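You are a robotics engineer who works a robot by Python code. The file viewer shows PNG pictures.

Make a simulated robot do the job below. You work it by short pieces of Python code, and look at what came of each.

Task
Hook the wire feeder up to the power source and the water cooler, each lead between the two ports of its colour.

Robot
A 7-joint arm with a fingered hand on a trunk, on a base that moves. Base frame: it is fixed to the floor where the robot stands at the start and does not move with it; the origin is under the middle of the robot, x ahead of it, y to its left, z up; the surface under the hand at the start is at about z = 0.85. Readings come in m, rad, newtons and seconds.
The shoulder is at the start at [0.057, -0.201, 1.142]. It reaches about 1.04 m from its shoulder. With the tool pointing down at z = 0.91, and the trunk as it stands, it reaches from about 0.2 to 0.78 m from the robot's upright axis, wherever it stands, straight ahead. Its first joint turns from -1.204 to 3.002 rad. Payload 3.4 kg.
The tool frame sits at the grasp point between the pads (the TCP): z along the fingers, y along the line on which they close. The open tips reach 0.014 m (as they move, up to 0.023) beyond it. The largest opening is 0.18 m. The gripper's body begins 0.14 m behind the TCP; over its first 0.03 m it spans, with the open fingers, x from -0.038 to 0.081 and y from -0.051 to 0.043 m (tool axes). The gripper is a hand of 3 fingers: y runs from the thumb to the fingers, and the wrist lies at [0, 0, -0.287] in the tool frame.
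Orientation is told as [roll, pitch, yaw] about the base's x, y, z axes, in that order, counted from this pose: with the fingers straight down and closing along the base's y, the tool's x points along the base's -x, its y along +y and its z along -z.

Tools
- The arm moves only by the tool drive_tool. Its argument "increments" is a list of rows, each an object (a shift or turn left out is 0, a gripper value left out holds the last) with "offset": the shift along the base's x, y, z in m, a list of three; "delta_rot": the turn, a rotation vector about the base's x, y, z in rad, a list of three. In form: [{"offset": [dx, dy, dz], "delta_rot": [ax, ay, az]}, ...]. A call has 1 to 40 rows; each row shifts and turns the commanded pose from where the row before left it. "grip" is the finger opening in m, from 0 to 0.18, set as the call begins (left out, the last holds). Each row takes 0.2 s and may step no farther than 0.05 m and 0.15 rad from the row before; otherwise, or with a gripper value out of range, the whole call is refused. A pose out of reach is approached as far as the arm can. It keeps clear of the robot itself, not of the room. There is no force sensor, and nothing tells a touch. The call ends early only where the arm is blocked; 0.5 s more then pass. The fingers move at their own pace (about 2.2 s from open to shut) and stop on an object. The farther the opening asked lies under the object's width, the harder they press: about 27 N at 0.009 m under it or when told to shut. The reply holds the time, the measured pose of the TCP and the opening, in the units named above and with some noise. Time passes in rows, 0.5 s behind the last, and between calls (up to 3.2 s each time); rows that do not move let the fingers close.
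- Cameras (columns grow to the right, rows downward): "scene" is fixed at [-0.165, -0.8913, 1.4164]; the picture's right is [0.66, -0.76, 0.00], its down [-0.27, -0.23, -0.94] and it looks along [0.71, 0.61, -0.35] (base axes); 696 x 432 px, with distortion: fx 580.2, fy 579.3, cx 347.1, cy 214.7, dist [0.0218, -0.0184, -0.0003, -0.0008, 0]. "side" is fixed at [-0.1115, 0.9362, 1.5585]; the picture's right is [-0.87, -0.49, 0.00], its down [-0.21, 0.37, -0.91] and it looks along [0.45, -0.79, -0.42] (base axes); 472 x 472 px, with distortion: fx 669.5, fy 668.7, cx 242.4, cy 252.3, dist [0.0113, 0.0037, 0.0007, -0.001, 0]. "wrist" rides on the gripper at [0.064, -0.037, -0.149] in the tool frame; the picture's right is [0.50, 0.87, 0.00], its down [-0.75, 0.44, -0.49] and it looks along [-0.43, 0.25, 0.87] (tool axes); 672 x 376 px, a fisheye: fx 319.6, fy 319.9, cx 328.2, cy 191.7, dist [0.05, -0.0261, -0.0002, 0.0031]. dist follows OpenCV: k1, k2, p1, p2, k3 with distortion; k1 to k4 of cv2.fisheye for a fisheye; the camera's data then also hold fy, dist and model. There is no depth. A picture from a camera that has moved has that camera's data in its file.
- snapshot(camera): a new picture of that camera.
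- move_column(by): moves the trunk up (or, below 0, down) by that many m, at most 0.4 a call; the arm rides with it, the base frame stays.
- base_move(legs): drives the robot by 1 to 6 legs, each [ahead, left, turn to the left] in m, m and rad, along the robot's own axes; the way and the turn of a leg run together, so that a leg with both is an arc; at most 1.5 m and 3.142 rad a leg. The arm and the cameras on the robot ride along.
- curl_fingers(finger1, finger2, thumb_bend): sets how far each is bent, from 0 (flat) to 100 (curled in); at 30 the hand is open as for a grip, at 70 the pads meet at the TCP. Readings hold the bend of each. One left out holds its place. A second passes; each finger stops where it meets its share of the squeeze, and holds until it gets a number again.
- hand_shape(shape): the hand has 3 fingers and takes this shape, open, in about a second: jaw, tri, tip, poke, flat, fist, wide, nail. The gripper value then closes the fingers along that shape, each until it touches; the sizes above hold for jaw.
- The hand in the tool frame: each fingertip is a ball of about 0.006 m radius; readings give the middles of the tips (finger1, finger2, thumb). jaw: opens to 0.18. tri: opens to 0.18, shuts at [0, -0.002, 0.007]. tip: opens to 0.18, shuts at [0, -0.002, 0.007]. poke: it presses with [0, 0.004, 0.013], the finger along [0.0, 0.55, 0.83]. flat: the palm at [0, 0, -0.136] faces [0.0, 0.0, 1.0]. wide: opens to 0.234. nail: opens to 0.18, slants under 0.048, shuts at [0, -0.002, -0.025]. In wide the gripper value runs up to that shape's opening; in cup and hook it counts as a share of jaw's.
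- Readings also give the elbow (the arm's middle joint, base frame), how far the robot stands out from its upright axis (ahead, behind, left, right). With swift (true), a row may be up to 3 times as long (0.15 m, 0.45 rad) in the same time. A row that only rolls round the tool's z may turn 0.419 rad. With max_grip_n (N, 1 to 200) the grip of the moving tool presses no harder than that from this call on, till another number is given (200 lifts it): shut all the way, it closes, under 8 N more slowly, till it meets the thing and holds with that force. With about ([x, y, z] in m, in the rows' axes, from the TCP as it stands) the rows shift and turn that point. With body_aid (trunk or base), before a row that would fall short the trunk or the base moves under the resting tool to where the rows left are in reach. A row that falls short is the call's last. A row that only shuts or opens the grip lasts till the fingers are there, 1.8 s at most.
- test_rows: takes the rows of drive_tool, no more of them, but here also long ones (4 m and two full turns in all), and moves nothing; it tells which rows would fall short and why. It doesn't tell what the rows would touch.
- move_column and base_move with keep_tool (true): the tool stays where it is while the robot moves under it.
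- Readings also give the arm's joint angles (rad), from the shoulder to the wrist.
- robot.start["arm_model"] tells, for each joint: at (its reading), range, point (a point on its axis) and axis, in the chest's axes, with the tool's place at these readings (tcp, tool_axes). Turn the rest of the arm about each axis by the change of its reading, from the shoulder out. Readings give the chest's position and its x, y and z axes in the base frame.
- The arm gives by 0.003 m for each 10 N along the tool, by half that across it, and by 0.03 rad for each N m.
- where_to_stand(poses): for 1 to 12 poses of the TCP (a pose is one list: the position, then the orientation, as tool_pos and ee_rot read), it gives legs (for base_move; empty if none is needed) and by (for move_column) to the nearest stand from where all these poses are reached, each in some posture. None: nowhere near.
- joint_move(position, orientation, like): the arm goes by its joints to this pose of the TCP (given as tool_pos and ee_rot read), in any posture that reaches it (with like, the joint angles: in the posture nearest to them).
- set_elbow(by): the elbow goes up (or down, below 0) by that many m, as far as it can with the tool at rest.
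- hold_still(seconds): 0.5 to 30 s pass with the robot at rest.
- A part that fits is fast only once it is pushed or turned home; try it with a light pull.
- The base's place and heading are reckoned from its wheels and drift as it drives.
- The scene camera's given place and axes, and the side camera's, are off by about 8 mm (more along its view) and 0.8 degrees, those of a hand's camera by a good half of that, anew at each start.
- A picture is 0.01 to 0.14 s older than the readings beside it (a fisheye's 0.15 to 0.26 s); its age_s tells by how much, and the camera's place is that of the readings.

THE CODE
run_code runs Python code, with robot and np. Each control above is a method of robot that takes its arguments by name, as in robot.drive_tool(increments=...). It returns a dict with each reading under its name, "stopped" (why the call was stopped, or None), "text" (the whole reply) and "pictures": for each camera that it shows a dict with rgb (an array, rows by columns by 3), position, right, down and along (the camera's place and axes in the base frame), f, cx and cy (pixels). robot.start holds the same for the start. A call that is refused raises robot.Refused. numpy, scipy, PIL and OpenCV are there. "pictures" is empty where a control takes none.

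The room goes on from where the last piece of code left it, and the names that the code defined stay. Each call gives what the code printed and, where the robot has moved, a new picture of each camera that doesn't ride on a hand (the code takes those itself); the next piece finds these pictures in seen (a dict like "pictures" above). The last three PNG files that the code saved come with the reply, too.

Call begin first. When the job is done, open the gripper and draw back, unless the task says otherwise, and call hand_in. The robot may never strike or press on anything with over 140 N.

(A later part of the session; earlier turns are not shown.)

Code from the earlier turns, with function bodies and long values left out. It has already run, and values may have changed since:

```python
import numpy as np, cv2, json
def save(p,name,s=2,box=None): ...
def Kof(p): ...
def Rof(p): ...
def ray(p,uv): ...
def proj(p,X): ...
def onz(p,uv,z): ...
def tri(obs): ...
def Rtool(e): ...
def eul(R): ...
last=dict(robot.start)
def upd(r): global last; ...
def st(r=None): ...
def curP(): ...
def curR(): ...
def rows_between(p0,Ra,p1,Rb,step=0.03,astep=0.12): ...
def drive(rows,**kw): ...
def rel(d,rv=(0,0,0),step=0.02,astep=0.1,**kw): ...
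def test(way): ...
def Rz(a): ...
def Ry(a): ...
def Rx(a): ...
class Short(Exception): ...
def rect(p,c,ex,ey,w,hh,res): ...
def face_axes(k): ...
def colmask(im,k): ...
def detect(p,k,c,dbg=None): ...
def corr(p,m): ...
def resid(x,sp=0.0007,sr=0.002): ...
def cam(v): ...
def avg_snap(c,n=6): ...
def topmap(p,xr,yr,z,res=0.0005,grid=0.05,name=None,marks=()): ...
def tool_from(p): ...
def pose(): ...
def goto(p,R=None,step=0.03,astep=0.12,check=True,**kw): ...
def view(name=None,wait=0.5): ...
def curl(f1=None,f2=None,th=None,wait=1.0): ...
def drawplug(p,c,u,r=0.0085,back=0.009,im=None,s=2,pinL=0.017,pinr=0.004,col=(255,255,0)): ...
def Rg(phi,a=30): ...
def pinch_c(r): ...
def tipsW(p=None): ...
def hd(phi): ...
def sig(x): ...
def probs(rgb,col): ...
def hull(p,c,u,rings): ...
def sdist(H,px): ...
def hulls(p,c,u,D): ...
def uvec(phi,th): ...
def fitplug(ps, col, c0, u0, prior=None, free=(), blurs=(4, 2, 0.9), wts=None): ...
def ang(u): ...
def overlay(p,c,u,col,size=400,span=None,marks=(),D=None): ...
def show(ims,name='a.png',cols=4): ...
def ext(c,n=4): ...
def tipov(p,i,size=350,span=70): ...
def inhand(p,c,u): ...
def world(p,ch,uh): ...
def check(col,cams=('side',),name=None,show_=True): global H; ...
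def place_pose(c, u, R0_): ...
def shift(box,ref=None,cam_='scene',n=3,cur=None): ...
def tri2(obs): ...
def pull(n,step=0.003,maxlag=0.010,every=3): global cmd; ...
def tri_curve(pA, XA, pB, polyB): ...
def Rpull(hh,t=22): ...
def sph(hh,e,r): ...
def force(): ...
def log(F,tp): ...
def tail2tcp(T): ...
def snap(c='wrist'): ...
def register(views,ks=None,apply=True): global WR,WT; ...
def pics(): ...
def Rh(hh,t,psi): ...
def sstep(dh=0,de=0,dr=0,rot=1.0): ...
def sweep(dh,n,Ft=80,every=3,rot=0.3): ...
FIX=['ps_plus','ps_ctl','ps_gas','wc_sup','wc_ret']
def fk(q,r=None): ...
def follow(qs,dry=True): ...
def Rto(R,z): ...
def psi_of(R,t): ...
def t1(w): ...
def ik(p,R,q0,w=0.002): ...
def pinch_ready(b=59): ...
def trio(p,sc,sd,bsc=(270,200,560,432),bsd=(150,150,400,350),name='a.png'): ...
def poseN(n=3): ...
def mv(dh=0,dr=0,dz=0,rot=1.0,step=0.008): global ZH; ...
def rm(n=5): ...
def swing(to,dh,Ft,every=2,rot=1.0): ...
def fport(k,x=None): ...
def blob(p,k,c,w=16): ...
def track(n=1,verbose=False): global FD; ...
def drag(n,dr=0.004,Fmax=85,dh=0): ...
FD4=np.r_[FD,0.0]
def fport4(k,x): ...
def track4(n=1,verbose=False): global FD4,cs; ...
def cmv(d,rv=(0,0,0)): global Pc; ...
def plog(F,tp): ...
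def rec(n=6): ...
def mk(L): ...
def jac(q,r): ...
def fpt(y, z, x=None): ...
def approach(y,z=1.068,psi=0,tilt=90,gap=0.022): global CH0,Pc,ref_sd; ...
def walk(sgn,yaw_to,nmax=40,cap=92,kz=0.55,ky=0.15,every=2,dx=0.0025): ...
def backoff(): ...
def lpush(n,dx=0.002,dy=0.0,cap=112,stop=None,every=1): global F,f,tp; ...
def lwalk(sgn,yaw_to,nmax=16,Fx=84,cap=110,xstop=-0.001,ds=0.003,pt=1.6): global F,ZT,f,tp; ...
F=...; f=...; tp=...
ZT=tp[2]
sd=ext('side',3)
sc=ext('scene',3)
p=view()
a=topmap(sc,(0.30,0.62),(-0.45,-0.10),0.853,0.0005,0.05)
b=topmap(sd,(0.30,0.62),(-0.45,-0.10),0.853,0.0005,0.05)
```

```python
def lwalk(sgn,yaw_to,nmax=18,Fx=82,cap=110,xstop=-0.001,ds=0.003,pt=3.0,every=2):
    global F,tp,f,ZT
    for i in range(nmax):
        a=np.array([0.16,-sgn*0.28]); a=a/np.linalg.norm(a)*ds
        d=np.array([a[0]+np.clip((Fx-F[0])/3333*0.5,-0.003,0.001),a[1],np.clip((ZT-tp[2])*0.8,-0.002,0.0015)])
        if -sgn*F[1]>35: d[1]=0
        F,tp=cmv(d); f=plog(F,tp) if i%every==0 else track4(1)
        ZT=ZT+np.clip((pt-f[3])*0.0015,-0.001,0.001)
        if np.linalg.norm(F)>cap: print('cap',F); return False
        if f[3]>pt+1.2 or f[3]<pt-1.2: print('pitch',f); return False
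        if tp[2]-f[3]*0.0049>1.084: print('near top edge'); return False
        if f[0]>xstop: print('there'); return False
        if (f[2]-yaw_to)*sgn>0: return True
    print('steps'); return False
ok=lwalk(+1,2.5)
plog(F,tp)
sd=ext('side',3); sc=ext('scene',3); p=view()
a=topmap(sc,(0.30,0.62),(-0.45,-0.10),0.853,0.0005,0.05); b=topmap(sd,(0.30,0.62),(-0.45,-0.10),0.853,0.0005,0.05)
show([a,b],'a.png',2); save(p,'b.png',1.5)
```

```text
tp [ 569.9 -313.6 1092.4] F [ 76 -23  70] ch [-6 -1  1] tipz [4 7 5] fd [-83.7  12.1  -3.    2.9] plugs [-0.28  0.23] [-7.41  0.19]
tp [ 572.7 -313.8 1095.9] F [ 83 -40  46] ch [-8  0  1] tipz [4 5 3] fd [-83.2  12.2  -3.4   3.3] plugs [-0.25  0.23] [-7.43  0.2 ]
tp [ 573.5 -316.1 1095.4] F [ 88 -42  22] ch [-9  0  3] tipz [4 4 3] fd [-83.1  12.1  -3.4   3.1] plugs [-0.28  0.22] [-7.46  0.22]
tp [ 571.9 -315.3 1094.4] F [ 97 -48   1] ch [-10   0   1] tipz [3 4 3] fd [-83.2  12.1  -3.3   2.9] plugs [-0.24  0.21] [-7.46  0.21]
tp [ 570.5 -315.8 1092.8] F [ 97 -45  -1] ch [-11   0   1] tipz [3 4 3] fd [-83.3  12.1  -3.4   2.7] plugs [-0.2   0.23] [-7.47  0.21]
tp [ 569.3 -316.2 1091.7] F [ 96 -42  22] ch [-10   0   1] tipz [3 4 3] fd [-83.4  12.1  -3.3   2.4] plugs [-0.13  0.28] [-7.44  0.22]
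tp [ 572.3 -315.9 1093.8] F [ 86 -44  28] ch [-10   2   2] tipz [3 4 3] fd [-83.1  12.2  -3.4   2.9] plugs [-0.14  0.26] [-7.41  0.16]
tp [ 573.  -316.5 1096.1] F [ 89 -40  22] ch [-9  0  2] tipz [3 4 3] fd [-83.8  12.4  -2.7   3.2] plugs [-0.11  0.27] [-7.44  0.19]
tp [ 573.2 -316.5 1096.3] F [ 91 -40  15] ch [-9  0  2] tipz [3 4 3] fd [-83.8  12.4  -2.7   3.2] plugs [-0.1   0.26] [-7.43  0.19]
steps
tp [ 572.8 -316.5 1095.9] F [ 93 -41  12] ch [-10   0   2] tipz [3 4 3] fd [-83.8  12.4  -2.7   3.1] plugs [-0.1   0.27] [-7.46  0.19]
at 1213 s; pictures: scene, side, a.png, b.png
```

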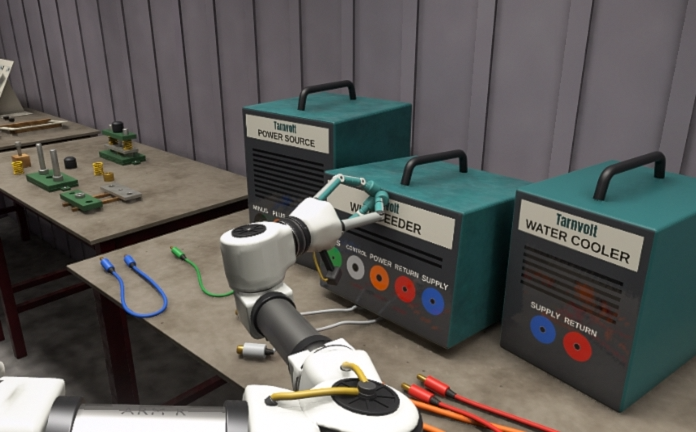

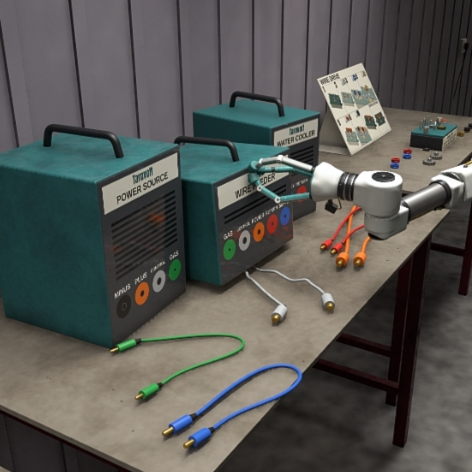

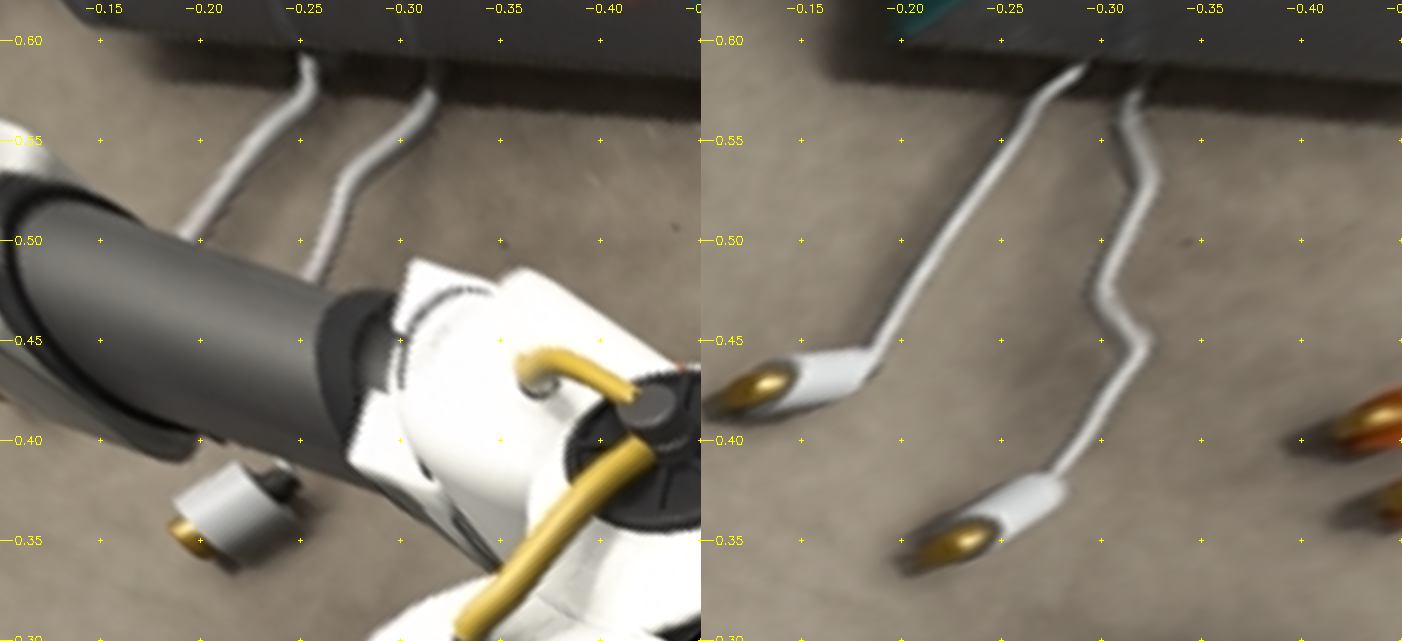

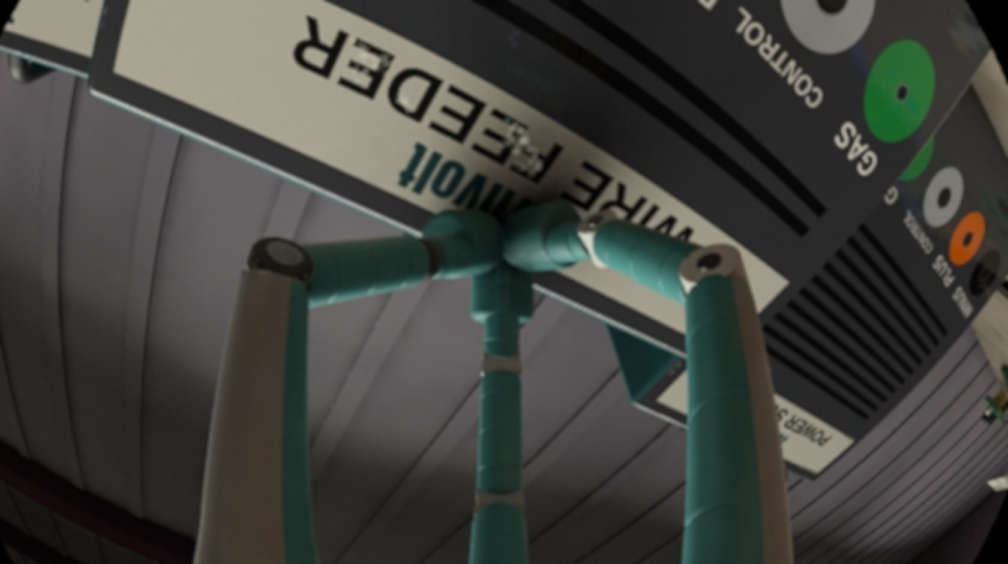

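```python
def setdown():
    global F,tp,f
    for i in range(30):
        d=np.array([-0.002,np.clip(-F[1]/6667*0.5,-0.003,0.003),np.clip((0.6*F[0]-F[2])/6667*0.5-0.0008,-0.003,0.002)])
        F,tp=cmv(d)
        if i%3==0: f=plog(F,tp)
        if F[0]<12: break
    rel([-0.03,0,0],step=0.01); drive([{}]*2,grip=0.02); drive([{}]*2,grip=0.004)
    print('down',(track4(2)*[1000,1000,1,1]).round(1))
def lift(pt,kz=0.75,cap=108):
    global F,tp,f,ZT
    F=np.zeros(3); f=FD4
    for i in range(40):
        d=np.array([0.0025 if F[0]<55 else 0.0015,0,0.0])
        if F[0]>10:
            d[1]=np.clip(-F[1]/6667*0.4,-0.001,0.001); d[2]=np.clip((kz*(F[0]+5)-F[2])/6667*0.7,-0.001,0.0025)
        F,tp=cmv(d)
        if F[0]>50: f=plog(F,tp) if i%2==0 else track4(1)
        if np.linalg.norm(F)>cap: print('cap'); return False
        if F[0]>10 and tp[2]-f[3]*0.0049>1.084: print('near top edge'); return False
        if f[3]>pt: ZT=tp[2]; return True
    return False
setdown()
approach(-0.035,z=1.073,tilt=92,gap=0.018)
ok=lift(2.7)
print(ok)
```

```text
tp [ 573.8 -314.9 1094.8] F [ 82 -30  33] ch [-10  -1   1] tipz [3 4 3] fd [-83.1  12.1  -3.4   3. ] plugs [-0.11  0.26] [-7.45  0.21]
tp [ 569.  -313.4 1092.7] F [78 -9 47] ch [-7 -2  1] tipz [4 3 3] fd [-83.7  12.2  -3.1   2.4] plugs [0.02 0.29] [-7.4  0.2]
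tp [ 564.4 -313.  1088.2] F [73 -3 48] ch [-8 -3  2] tipz [4 4 4] fd [-84.   12.1  -3.    1.4] plugs [0.21 0.31] [-8.29  0.23]
tp [ 564.1 -312.2 1086. ] F [54 -2 38] ch [-5 -1  1] tipz [4 5 4] fd [-83.9  12.3  -2.9   1.1] plugs [0.42 0.27] [-8.41  0.24]
tp [ 561.9 -312.8 1085.9] F [41  1 24] ch [-4  0  2] tipz [6 5 5] fd [-84.   12.2  -2.9   1.1] plugs [0.43 0.26] [-8.42  0.23]
tp [ 559.6 -312.6 1083.9] F [29  0 17] ch [-2  0  1] tipz [5 6 5] fd [-83.9  12.3  -2.9   0.7] plugs [-0.05  0.19] [-8.38  0.24]
tp [ 559.9 -311.9 1085. ] F [ 8  1 -8] ch [-2  0  2] tipz [6 6 5] fd [-83.9  12.4  -2.9   0.5] plugs [-0.1  0.2] [-8.38  0.23]
down [-83.9  12.5  -3.    0.5]
elbow [0.1085, -0.6588, 1.056]
tp [ 556.1 -357.6 1076.2] F [59 -4 40] ch [-5 -1  0] tipz [7 7 7] fd [-84.1  12.5  -2.8   0.8] plugs [-0.1   0.01] [ 0.16 -0.46]
tp [ 554.4 -357.5 1074.8] F [75 -3 61] ch [-7 -3  1] tipz [7 7 7] fd [-84.1  12.5  -2.8   0.8] plugs [-0.13  0.  ] [ 0.15 -0.44]
tp [ 557.  -356.6 1075.9] F [76 -7 56] ch [-7 -3  1] tipz [7 7 7] fd [-84.1  12.3  -2.9   1.1] plugs [-0.14  0.06] [ 0.36 -0.53]
tp [ 559.2 -358.1 1080. ] F [79  6 41] ch [-6 -3  1] tipz [7 7 7] fd [-84.   12.2  -2.9   1.5] plugs [0.04 0.12] [ 0.32 -0.51]
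tp [ 562.5 -358.9 1085.2] F [78  5 39] ch [-6 -3  1] tipz [6 8 8] fd [-83.9  12.1  -2.8   2.7] plugs [0.68 0.07] [ 0.29 -0.4 ]
True
at 1242 s; pictures: scene, side
```

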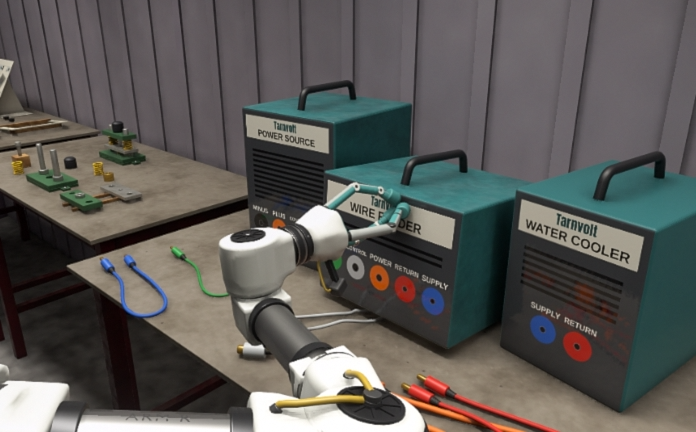

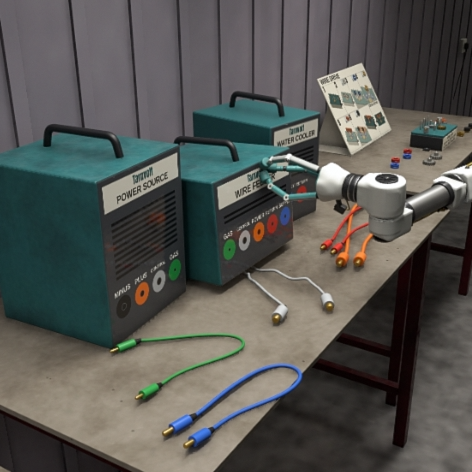

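```python
ok=lwalk(+1,2.5,nmax=20,pt=2.9,Fx=84)
plog(F,tp)
def maps():
    global sd,sc
    sd=ext('side',3); sc=ext('scene',3)
    a=topmap(sc,(0.30,0.68),(-0.45,-0.10),0.853,0.0005,0.05); b=topmap(sd,(0.30,0.68),(-0.45,-0.10),0.853,0.0005,0.05)
    show([a,b],'a.png',2)
maps()
```

```text
tp [ 566.7 -359.8 1088.8] F [77 -9 31] ch [-8 -3  0] tipz [6 7 7] fd [-83.8  12.2  -2.9   3.5] plugs [0.65 0.14] [ 0.32 -0.36]
tp [ 569.2 -363.1 1086.2] F [ 82 -21  21] ch [-9 -1  0] tipz [7 7 7] fd [-79.7   6.9  -1.6   2.9] plugs [0.26 0.01] [ 0.17 -0.32]
tp [ 574.6 -369.9 1084.5] F [ 75 -11  34] ch [-7 -2  1] tipz [3 3 4] fd [-75.5  -0.3  -0.3   1.9] plugs [-0.12 -0.07] [ 0.22 -0.39]
tp [ 579.1 -374.1 1086.6] F [ 76 -18  33] ch [-7 -2  1] tipz [4 3 3] fd [-71.7  -6.5   1.1   1.8] plugs [-0.77 -0.26] [ 0.3  -0.52]
tp [ 583.6 -376.4 1088.9] F [ 78 -20  37] ch [-7 -3 -1] tipz [2 2 2] fd [-70.4  -8.4   1.4   2.3] plugs [-0.83 -0.22] [ 0.33 -0.53]
tp [ 586.  -379.2 1095.1] F [ 86 -20   6] ch [ -8 -10  -1] tipz [-6 -9 -9] fd [-68.1 -10.6   2.5   1.6] plugs [-0.69 -0.2 ] [ 0.19 -0.44]
pitch [-0.0681 -0.0106  2.4912  1.6317]
tp [ 586.  -379.2 1095.1] F [ 86 -20   6] ch [ -8 -10  -1] tipz [-6 -9 -9] fd [-68.  -10.6   2.5   1.6] plugs [-0.67 -0.2 ] [ 0.19 -0.45]
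at 1251 s; pictures: scene, side, a.png
```

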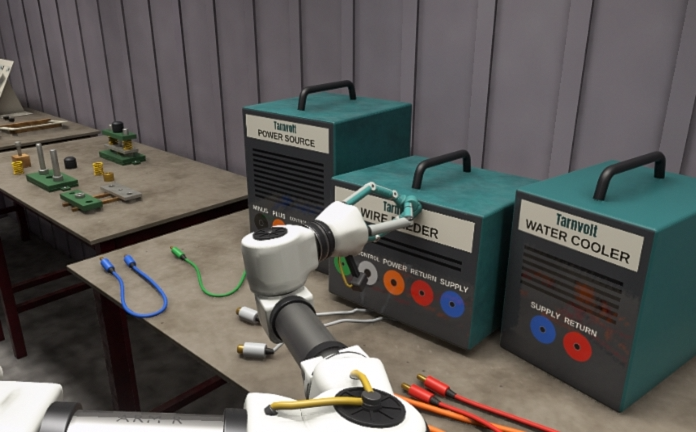

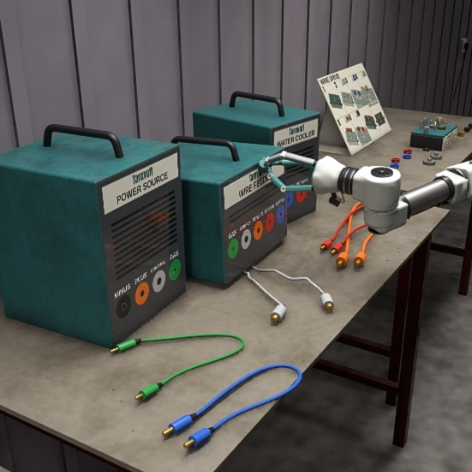

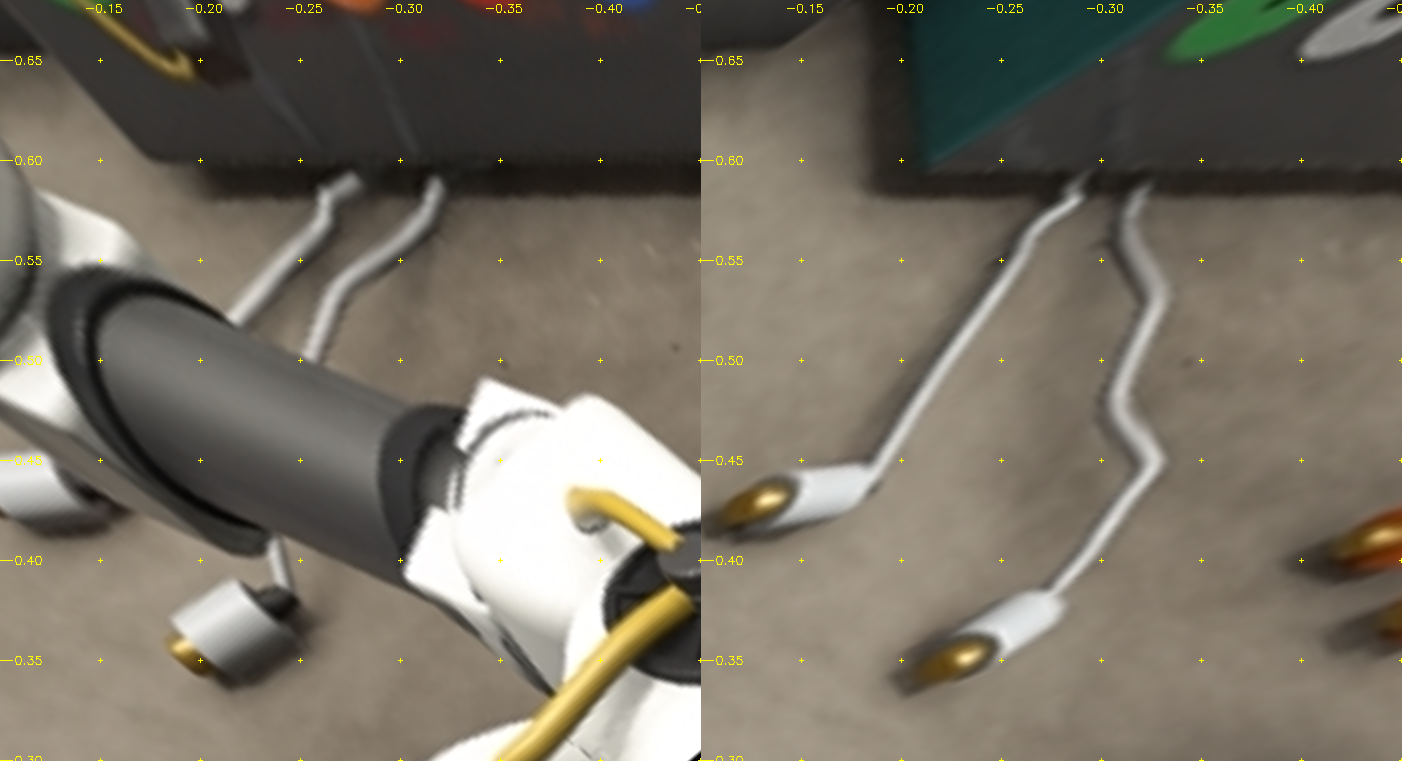

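```python
setdown(); st()
approach(+0.035,z=1.069,tilt=92,gap=0.018)
ok=lift(2.7); print(ok)
if ok: ok=lwalk(-1,-2.7,nmax=20,pt=2.8,Fx=80)
plog(F,tp); maps()
```

```text
tp [ 584.5 -376.4 1095.6] F [ 84 -28  16] ch [-8 -2  0] tipz [2 0 1] fd [-67.8 -10.3   2.6   1.4] plugs [-0.67 -0.22] [ 0.24 -0.42]
tp [ 579.2 -373.2 1099. ] F [ 82 -18  23] ch [-9 -3 -1] tipz [4 3 4] fd [-67.8 -10.9   2.1   0.8] plugs [-0.59 -0.15] [-0.04 -0.27]
tp [ 576.9 -369.7 1100.1] F [ 69 -19  34] ch [-6 -3  0] tipz [5 9 6] fd [-67.7 -10.9   2.1   0.7] plugs [-0.59 -0.13] [-0.05 -0.18]
tp [ 575.7 -368.1 1098.8] F [54 -7 32] ch [-5 -3 -1] tipz [6 9 7] fd [-67.6 -10.8   2.1   0.6] plugs [-0.57 -0.15] [-0.03 -0.22]
tp [ 573.7 -369.8 1100.2] F [41  6 13] ch [-4 -3 -1] tipz [6 9 9] fd [-67.6 -10.8   2.2   0.5] plugs [-0.56 -0.14] [-0.03 -0.27]
tp [ 574.  -376.8 1096.2] F [20 20 27] ch [-2 -5  0] tipz [9 9 7] fd [-67.7 -10.8   2.1   0.4] plugs [-0.48 -0.17] [-0.03 -0.32]
down [-67.4 -10.9   2.    0.2]
t 1269.0 pos [0.5467, -0.3763, 1.0989] rot [-3.028, -1.541, 2.95] open 0.0056 bend [70.0, 70.0, 69.0] 
 tips [[0.0052, 0.0019, 0.006], [-0.0051, 0.0031, 0.0055], [0.001, -0.0055, 0.006]] 
 q [1.438, 0.852, -1.576, 2.046, -0.309, -1.285, 0.105] elbow [0.1013, -0.673, 1.0707]
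elbow [0.1305, -0.6391, 1.0543]
tp [ 576.1 -310.7 1070.5] F [53 -1 34] ch [-6 -2  1] tipz [4 5 4] fd [-67.8 -10.8   2.    0.6] plugs [-0.09  0.09] [ 0.14 -0.41]
tp [ 576. -311. 1071.] F [67  0 46] ch [-6 -3  1] tipz [4 4 4] fd [-67.7 -10.7   2.    0.6] plugs [-0.1   0.09] [ 0.12 -0.38]
tp [ 577.3 -310.2 1071.6] F [72 -6 56] ch [-7 -3  1] tipz [4 4 4] fd [-66.8  -9.4   1.7   0.7] plugs [-0.19  0.11] [-0.18 -0.28]
tp [ 582.1 -304.9 1074.6] F [ 66 -32  44] ch [-7 -2  2] tipz [3 4 3] fd [-64.8  -5.4   0.8   0.7] plugs [-0.42  0.11] [-1.1  -0.39]
tp [ 584.  -303.3 1075.4] F [ 70 -30  50] ch [-7 -1  2] tipz [3 2 3] fd [-63.2  -3.    0.3   0.8] plugs [-0.56  0.09] [-2.14 -0.54]
tp [ 585.8 -300.  1076.2] F [ 74 -39  54] ch [-8 -1  0] tipz [3 2 3] fd [-61.7  -0.2  -0.3   0.8] plugs [-0.74  0.08] [-2.53 -0.63]
near top edge
False
tp [ 591.9 -294.3 1089.6] F [ 73 -57  -5] ch [-10   1   1] tipz [-1 -2  0] fd [-59.7   2.9  -1.2   0.5] plugs [-0.96  0.03] [-3.66 -1.9 ]
at 1289 s; pictures: scene, side, a.png
```

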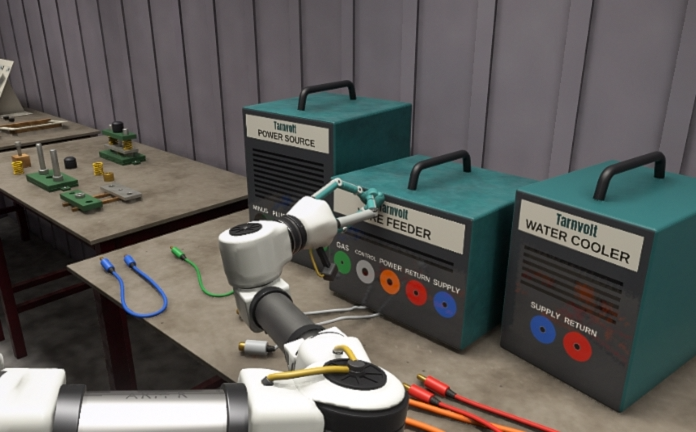

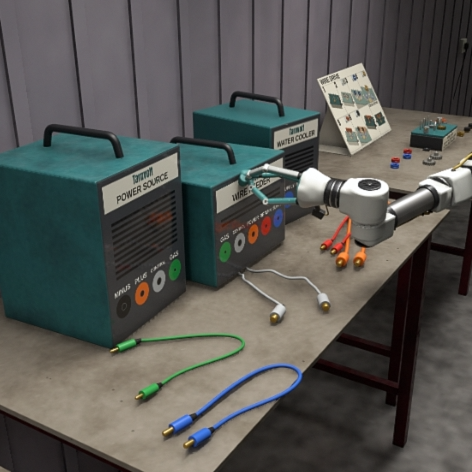

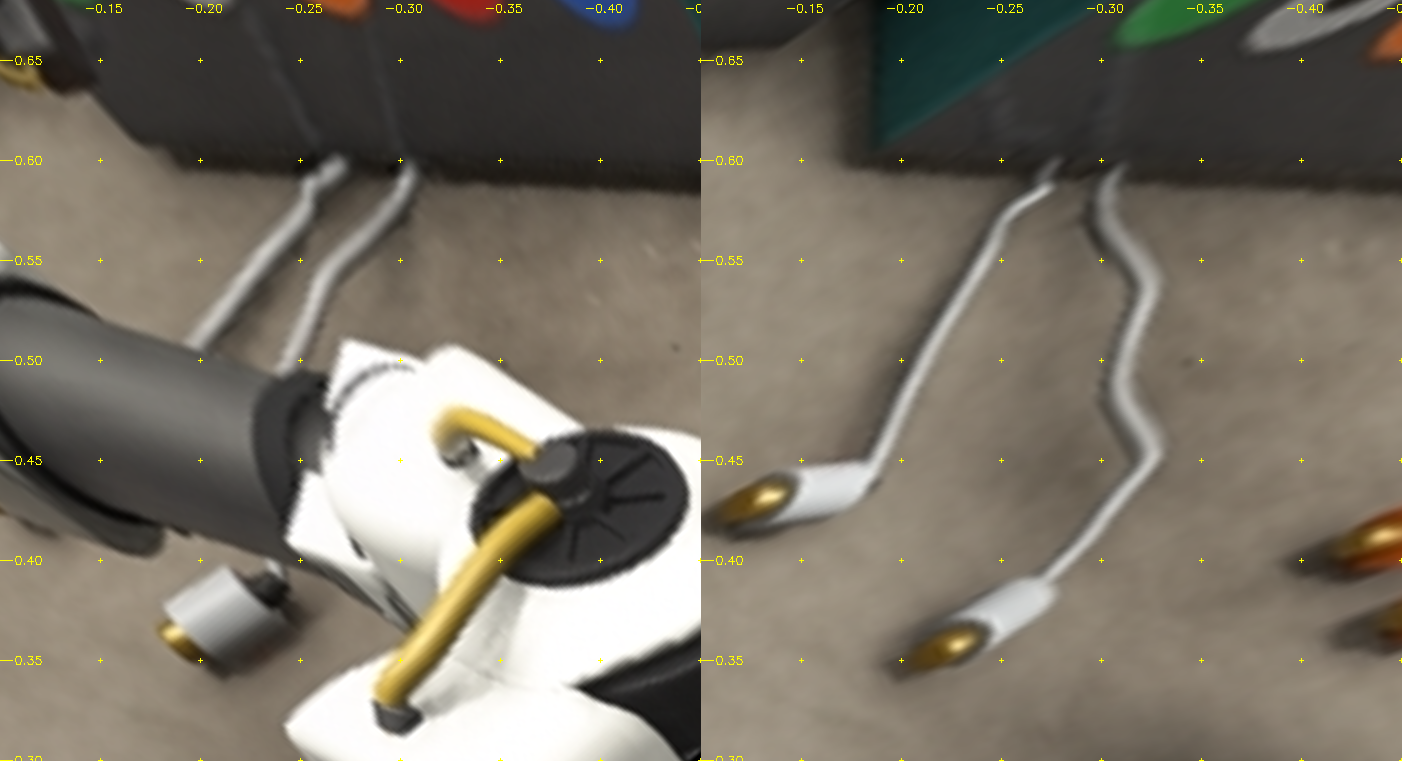

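```python
def setdown():
    global F,tp,f
    for i in range(30):
        d=np.array([-0.0025,np.clip(-F[1]/6667*0.5,-0.003,0.003),np.clip((0.45*F[0]-F[2])/6667*0.4-0.0008,-0.003,0.001)])
        F,tp=cmv(d)
        if F[0]<12: break
    rel([-0.03,0,0],step=0.01); drive([{}]*3,grip=0.03); drive([{}]*3,grip=0.005)
    print('down',(track4(2)*[1000,1000,1,1]).round(1),last['fingertips'])
setdown()
approach(-0.03,z=1.069,tilt=93,gap=0.018)
ok=lift(2.6,kz=0.66); print(ok)
if ok: ok=lwalk(+1,2.8,nmax=20,pt=2.7,Fx=88)
plog(F,tp); maps()
```

```text
down [-59.5   3.   -1.1   0.3] [[0.0077, 0.004, 0.007], [-0.0075, 0.0038, 0.008], [0.001, -0.009, 0.0067]]
elbow [0.1118, -0.6577, 1.0583]
tp [ 579.4 -364.  1068.7] F [63 -5 36] ch [-9 -2  2] tipz [8 6 6] fd [-59.8   3.   -1.    0.5] plugs [-0.01  0.01] [-0.32 -0.29]
tp [ 579.3 -364.2 1070.1] F [74 -1 37] ch [-9 -2  2] tipz [7 7 6] fd [-59.8   2.9  -1.1   0.5] plugs [0.03 0.04] [-0.46 -0.23]
tp [ 580.8 -363.4 1070. ] F [79 -3 49] ch [-9 -3  2] tipz [7 7 6] fd [-59.8   3.   -1.    0.7] plugs [0.03 0.04] [-0.48 -0.17]
tp [ 582.  -364.4 1072.5] F [85  7 44] ch [-10  -3   1] tipz [7 7 6] fd [-59.8   2.9  -1.    1.1] plugs [0.4  0.03] [-0.78 -0.  ]
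tp [ 585.9 -364.2 1076.2] F [82 -1 47] ch [-9 -4  1] tipz [7 7 8] fd [-59.5   2.9  -1.    1.9] plugs [0.41 0.07] [-0.76 -0.13]
tp [ 589.  -364.2 1079.5] F [81  0 49] ch [-9 -3  1] tipz [6 7 7] fd [-59.7   2.8  -0.9   2.6] plugs [0.47 0.07] [-0.68 -0.29]
True
tp [ 591.5 -368.3 1080. ] F [81 10 46] ch [-9 -3  1] tipz [6 7 7] fd [-56.8  -1.1  -0.1   2.5] plugs [0.49 0.07] [-0.56 -0.45]
tp [ 595.9 -374.  1079.3] F [81 13 38] ch [-9 -4  1] tipz [6 7 7] fd [-50.5  -9.3   1.5   1.8] plugs [-1.02 -0.32] [-0.51 -0.74]
tp [ 601.1 -376.  1082.9] F [80 -9 28] ch [-9 -4  1] tipz [6 7 7] fd [-48.7 -12.3   2.    2.6] plugs [-0.9  -0.28] [-0.57 -0.82]
tp [ 606.  -385.2 1080.7] F [78 18 40] ch [-11  -3   1] tipz [6 7 8] fd [-43.2 -19.7   3.6   2.1] plugs [-0.96 -0.28] [-0.34 -0.78]
tp [ 606.  -385.2 1080.7] F [78 18 40] ch [-11  -3   1] tipz [6 7 8] fd [-43.2 -19.7   3.6   2.1] plugs [-0.97 -0.28] [-0.32 -0.73]
at 1322 s; pictures: scene, side, a.png
```

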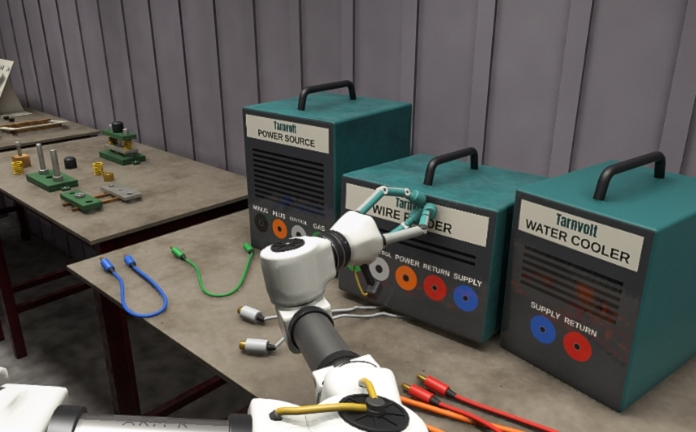

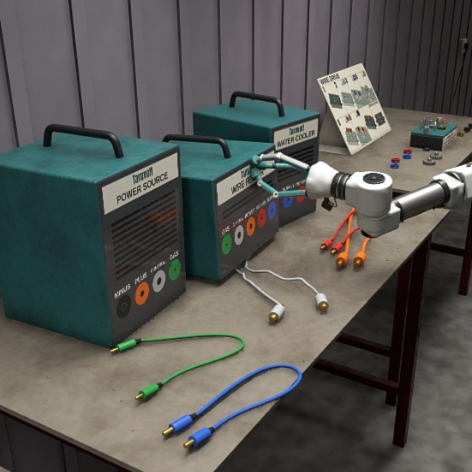

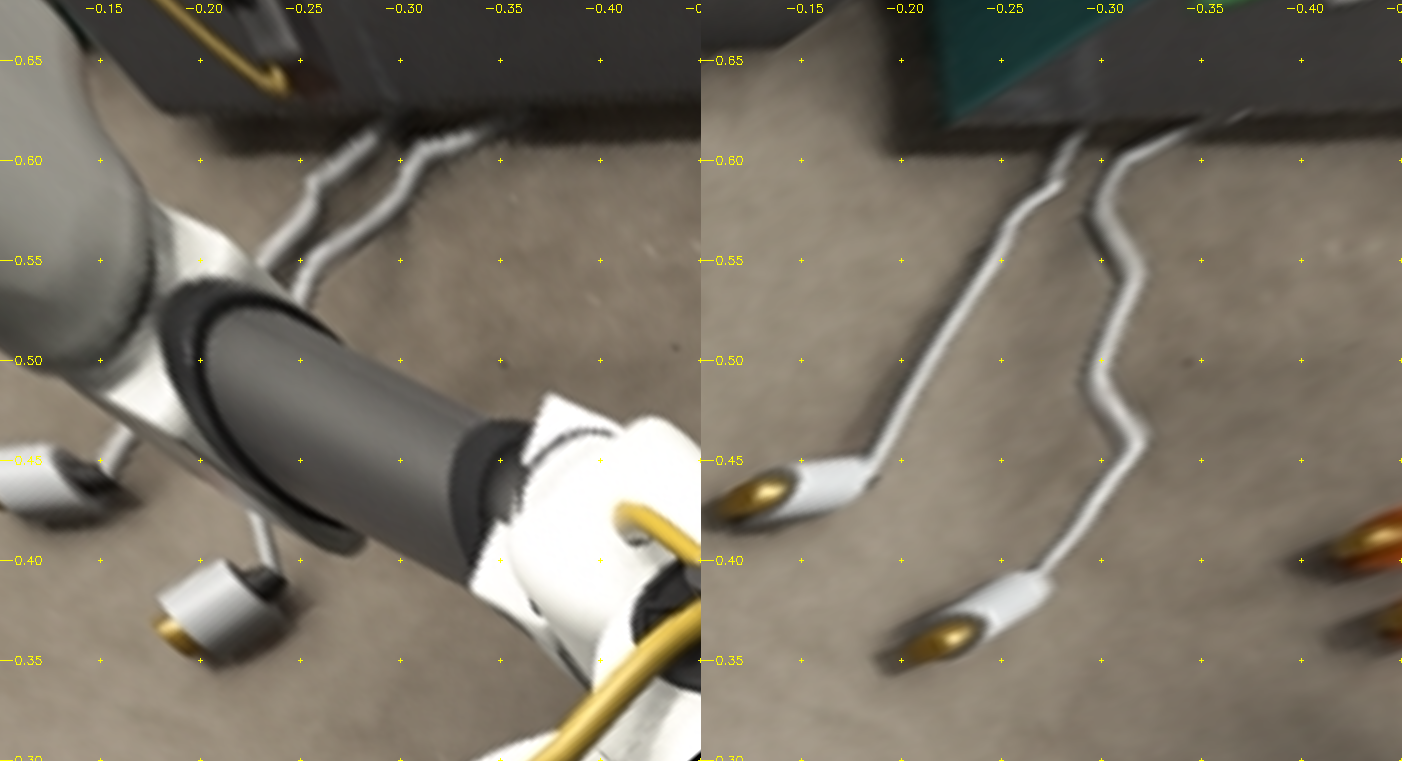

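```python
setdown()
approach(+0.008,z=1.069,tilt=93,gap=0.018)
ok=lift(2.6,kz=0.7); print(ok)
if ok: ok=lwalk(-1,-3.2,nmax=24,pt=2.7,Fx=88)
plog(F,tp); maps()
```

```text
down [-43.2 -19.3   3.7   0.2] [[0.0083, 0.0043, 0.0071], [-0.008, 0.0042, 0.0081], [0.0006, -0.0092, 0.0075]]
goto err [-0.0009 -0.0032 -0.0012] 0.003 None
elbow [0.1105, -0.6607, 1.055]
tp [ 597.6 -348.6 1069.2] F [60  4 40] ch [-8 -1  3] tipz [6 7 7] fd [-43.1 -19.4   3.7   0.4] plugs [0.09 0.01] [-0.46 -0.33]
tp [ 597.7 -348.4 1069.3] F [69  1 47] ch [-9 -3  3] tipz [6 7 7] fd [-43.2 -19.4   3.7   0.4] plugs [0.09 0.01] [-0.49 -0.32]
tp [ 597.6 -348.3 1071. ] F [80  1 45] ch [-9 -4  3] tipz [6 7 7] fd [-43.1 -19.4   3.7   0.5] plugs [0.08 0.01] [-0.46 -0.33]
tp [ 598.7 -347.1 1071.3] F [86 -6 58] ch [-9 -4  3] tipz [6 7 7] fd [-43.1 -19.5   3.7   0.7] plugs [ 0.03 -0.08] [-0.44 -0.27]
tp [ 600.4 -345.5 1074.4] F [ 91 -10  46] ch [-10  -4   3] tipz [6 7 7] fd [-42.8 -19.5   3.6   1.4] plugs [-0.01 -0.06] [-0.53 -0.34]
tp [ 605.2 -347.1 1078.2] F [84  5 48] ch [-10  -4   3] tipz [6 7 7] fd [-43.1 -19.6   3.7   2.3] plugs [ 0.01 -0.03] [-0.46 -0.43]
True
tp [ 608.8 -342.7 1080.3] F [ 85 -10  45] ch [-10  -4   3] tipz [7 7 6] fd [-39.  -12.3   2.3   2.2] plugs [1.44 0.28] [-0.46 -0.45]
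tp [ 610.7 -339.6 1081.9] F [89  5 37] ch [-11  -3   2] tipz [7 7 8] fd [-38.8 -12.3   2.4   2.7] plugs [1.39 0.29] [-0.53 -0.51]
tp [ 615.4 -331.  1081.6] F [ 84 -18  41] ch [-10  -2   4] tipz [7 7 7] fd [-33.6  -3.8   0.6   2.2] plugs [2.7  0.53] [-0.65 -0.67]
tp [ 619.  -324.2 1081.4] F [ 84 -29  55] ch [-10  -2   3] tipz [7 7 7] fd [-28.5   3.6  -0.9   1.9] plugs [3.64 0.7 ] [-0.94 -0.86]
tp [ 622.4 -319.6 1082.5] F [ 85 -25  62] ch [-9 -2  3] tipz [7 7 6] fd [-24.9   8.7  -1.9   2. ] plugs [3.86 0.78] [-1. -1.]
cap [ 82.365  -41.5007  66.4927]
tp [ 625.3 -314.6 1083.3] F [ 82 -42  66] ch [-9  0  2] tipz [6 7 6] fd [-21.3  13.7  -2.9   1.7] plugs [4.34 0.87] [-4.08 -6.94]
at 1361 s; pictures: scene, side, a.png
```

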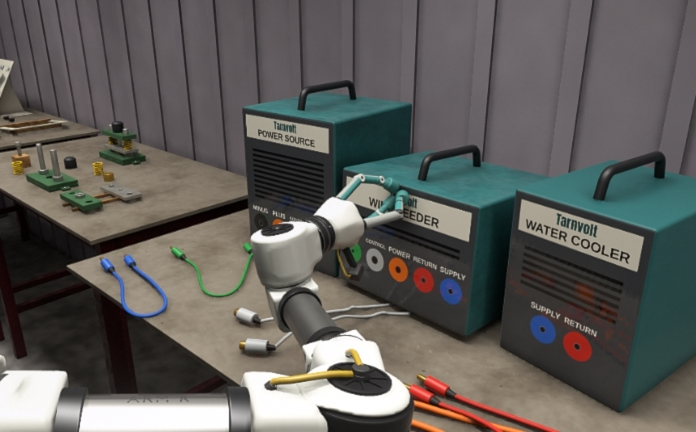

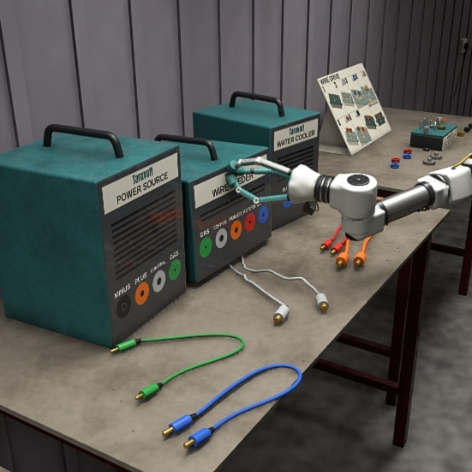

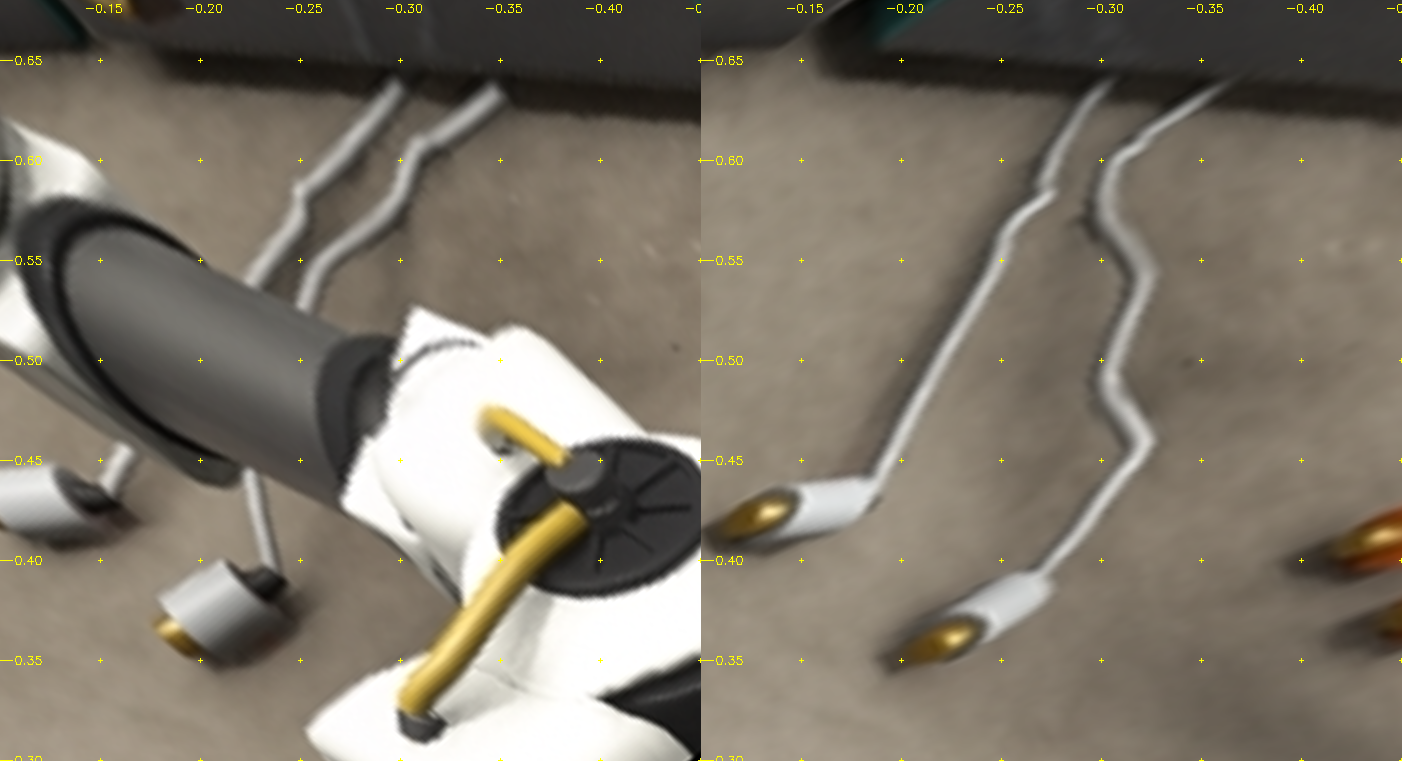

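```python
setdown()
approach(-0.03,z=1.069,tilt=93,gap=0.018)
ok=lift(2.4,kz=0.66); print(ok)
if ok: ok=lwalk(+1,2.0,nmax=20,pt=2.5,Fx=85,xstop=0.03)
plog(F,tp); setdown(); maps()
```

```text
down [-21.3  13.9  -3.1   0.1] [[0.0067, 0.0041, 0.0071], [-0.007, 0.0052, 0.0072], [-0.0004, -0.009, 0.0086]]
elbow [0.1342, -0.631, 1.0571]
tp [ 618.2 -354.8 1072.6] F [60  3 23] ch [-6 -2  1] tipz [5 5 5] fd [-21.3  13.7  -3.1   0.3] plugs [-0.07 -0.01] [-0.48 -0.71]
tp [ 618.9 -353.8 1072.6] F [67 -5 43] ch [-6 -2  1] tipz [4 4 4] fd [-21.4  13.7  -3.1   0.3] plugs [-0.07 -0.02] [-0.57 -0.73]
tp [ 619.  -353.8 1072.8] F [76 -1 48] ch [-7 -3  1] tipz [4 4 4] fd [-21.4  13.8  -3.1   0.3] plugs [-0.07 -0.03] [-0.54 -0.73]
tp [ 622.  -353.3 1073.8] F [76 -2 48] ch [-7 -1  2] tipz [4 4 4] fd [-21.5  13.8  -3.1   0.5] plugs [-0.14 -0.03] [-0.58 -0.75]
tp [ 623.1 -354.3 1076.3] F [83  5 42] ch [-8 -3  1] tipz [4 4 4] fd [-21.3  13.8  -3.1   0.9] plugs [-0.19 -0.02] [-0.78 -0.87]
tp [ 626.6 -353.9 1079.9] F [81 -3 42] ch [-8 -3  1] tipz [4 3 2] fd [-21.4  13.7  -2.9   1.7] plugs [-0.3  -0.01] [-0.89 -1.06]
tp [ 630.  -354.6 1082.1] F [80  3 50] ch [-8 -3  1] tipz [4 3 2] fd [-21.3  13.7  -2.9   2.4] plugs [-0.44 -0.03] [-3.93 -6.44]
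True
tp [ 631.  -354.  1084.9] F [ 83 -18  31] ch [-10  -1   2] tipz [4 3 3] fd [-21.2  13.6  -3.    2.8] plugs [-0.62 -0.05] [-4.06 -7.12]
tp [ 632.7 -360.4 1083.4] F [ 88 -10  27] ch [-10  -1   2] tipz [3 3 3] fd [-17.1   6.6  -1.5   2.1] plugs [-2.4  -0.39] [-4.77 -8.69]
tp [ 636.6 -366.3 1081.5] F [83 -6 45] ch [-9 -1  1] tipz [3 3 3] fd [-10.9  -2.6   0.4   1.1] plugs [-6.46 -1.29] [-8.08 -9.12]
pitch [-0.0109 -0.0026  0.4128  1.1411]
tp [ 636.6 -366.3 1081.5] F [83 -6 45] ch [-9 -1  1] tipz [3 3 3] fd [-10.5  -3.    0.4   1.1] plugs [-6.45 -1.27] [-8.1  -9.03]
down [-11.   -3.2   0.4   0.1] [[0.0069, 0.0048, 0.0073], [-0.008, 0.0048, 0.0061], [0.0, -0.0081, 0.007]]
at 1409 s; pictures: scene, side, a.png
```

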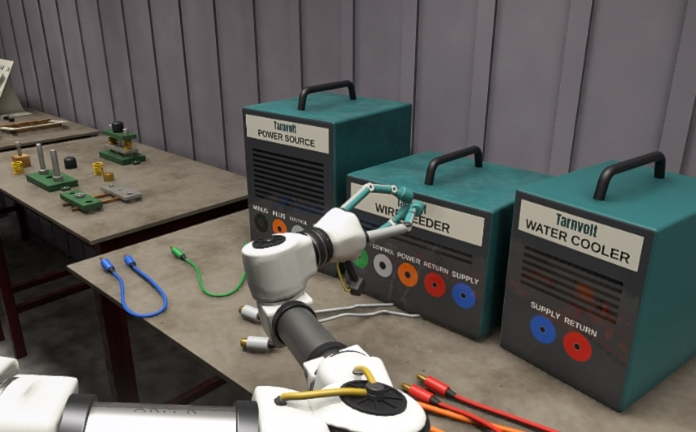

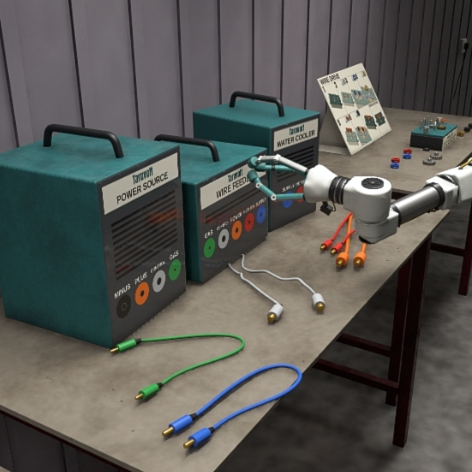

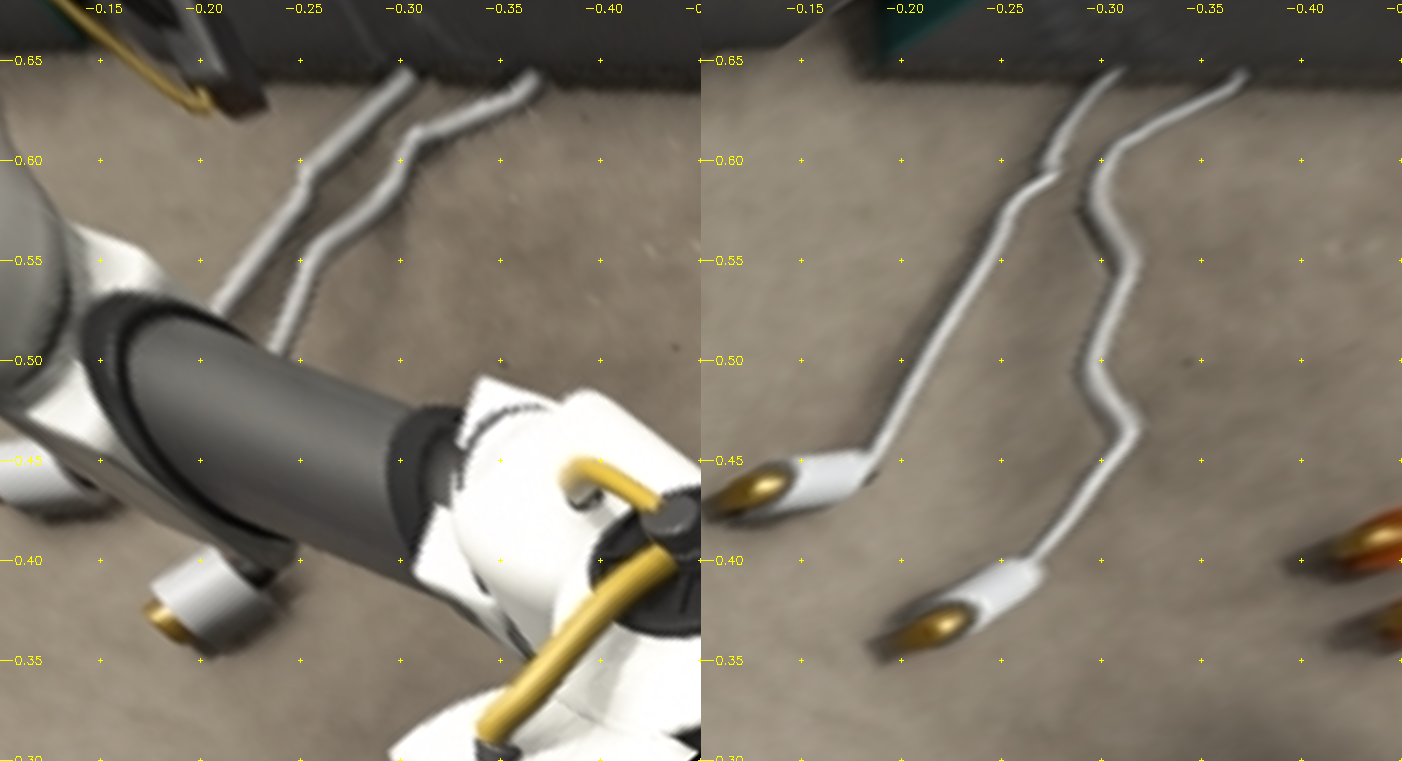

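```python
goto([0.50,-0.33,1.03],Rh(180,55,0),step=0.025)
drive([{}]*2,grip=0.12)
upd(robot.base_move(legs=[[-0.09,0,0]],keep_tool=True)); print(last['robot x, y, heading'])
views=[]
for P_,R_ in [([0.53,-0.45,1.0],Rh(180,40,0)),([0.53,-0.20,1.0],Rh(180,40,0)),([0.50,-0.29,0.96],Rh(180,12,0))]:
    goto(P_,R_,step=0.025); views.append(view())
x=register(views,FIX,apply=True)
p=view(); sd=ext('side',3); sc=ext('scene',3); trio(p,sc,sd,bsc=(200,170,490,402)); st()
```

```text
[-0.3104, -0.2042, -0.008]
goto err [0.0023 0.0021 0.0031] 0.004 None
goto err [-0.0018 -0.0001 -0.0025] 0.006 None
register ['wc_sup', 'wc_ret', 'ps_plus', 'ps_ctl', 'ps_gas', 'ps_ctl', 'ps_gas'] shift mm [-0.3181  1.1391  0.2961] yaw mrad -2.6 rms 0.39
t 1422.4 pos [0.5014, -0.2932, 0.96] rot [-0.002, -0.206, 0.0] open 0.1192 bend [43.0, 43.0, 44.0] 
 tips [[0.0568, 0.0331, 0.0074], [-0.058, 0.0324, 0.0067], [0.0, -0.0666, 0.0072]] 
 q [1.768, 0.243, -1.421, 1.045, 1.393, -1.606, -0.785] elbow [0.126, -0.4687, 1.1715]
at 1422 s; pictures: scene, side, a.png
```

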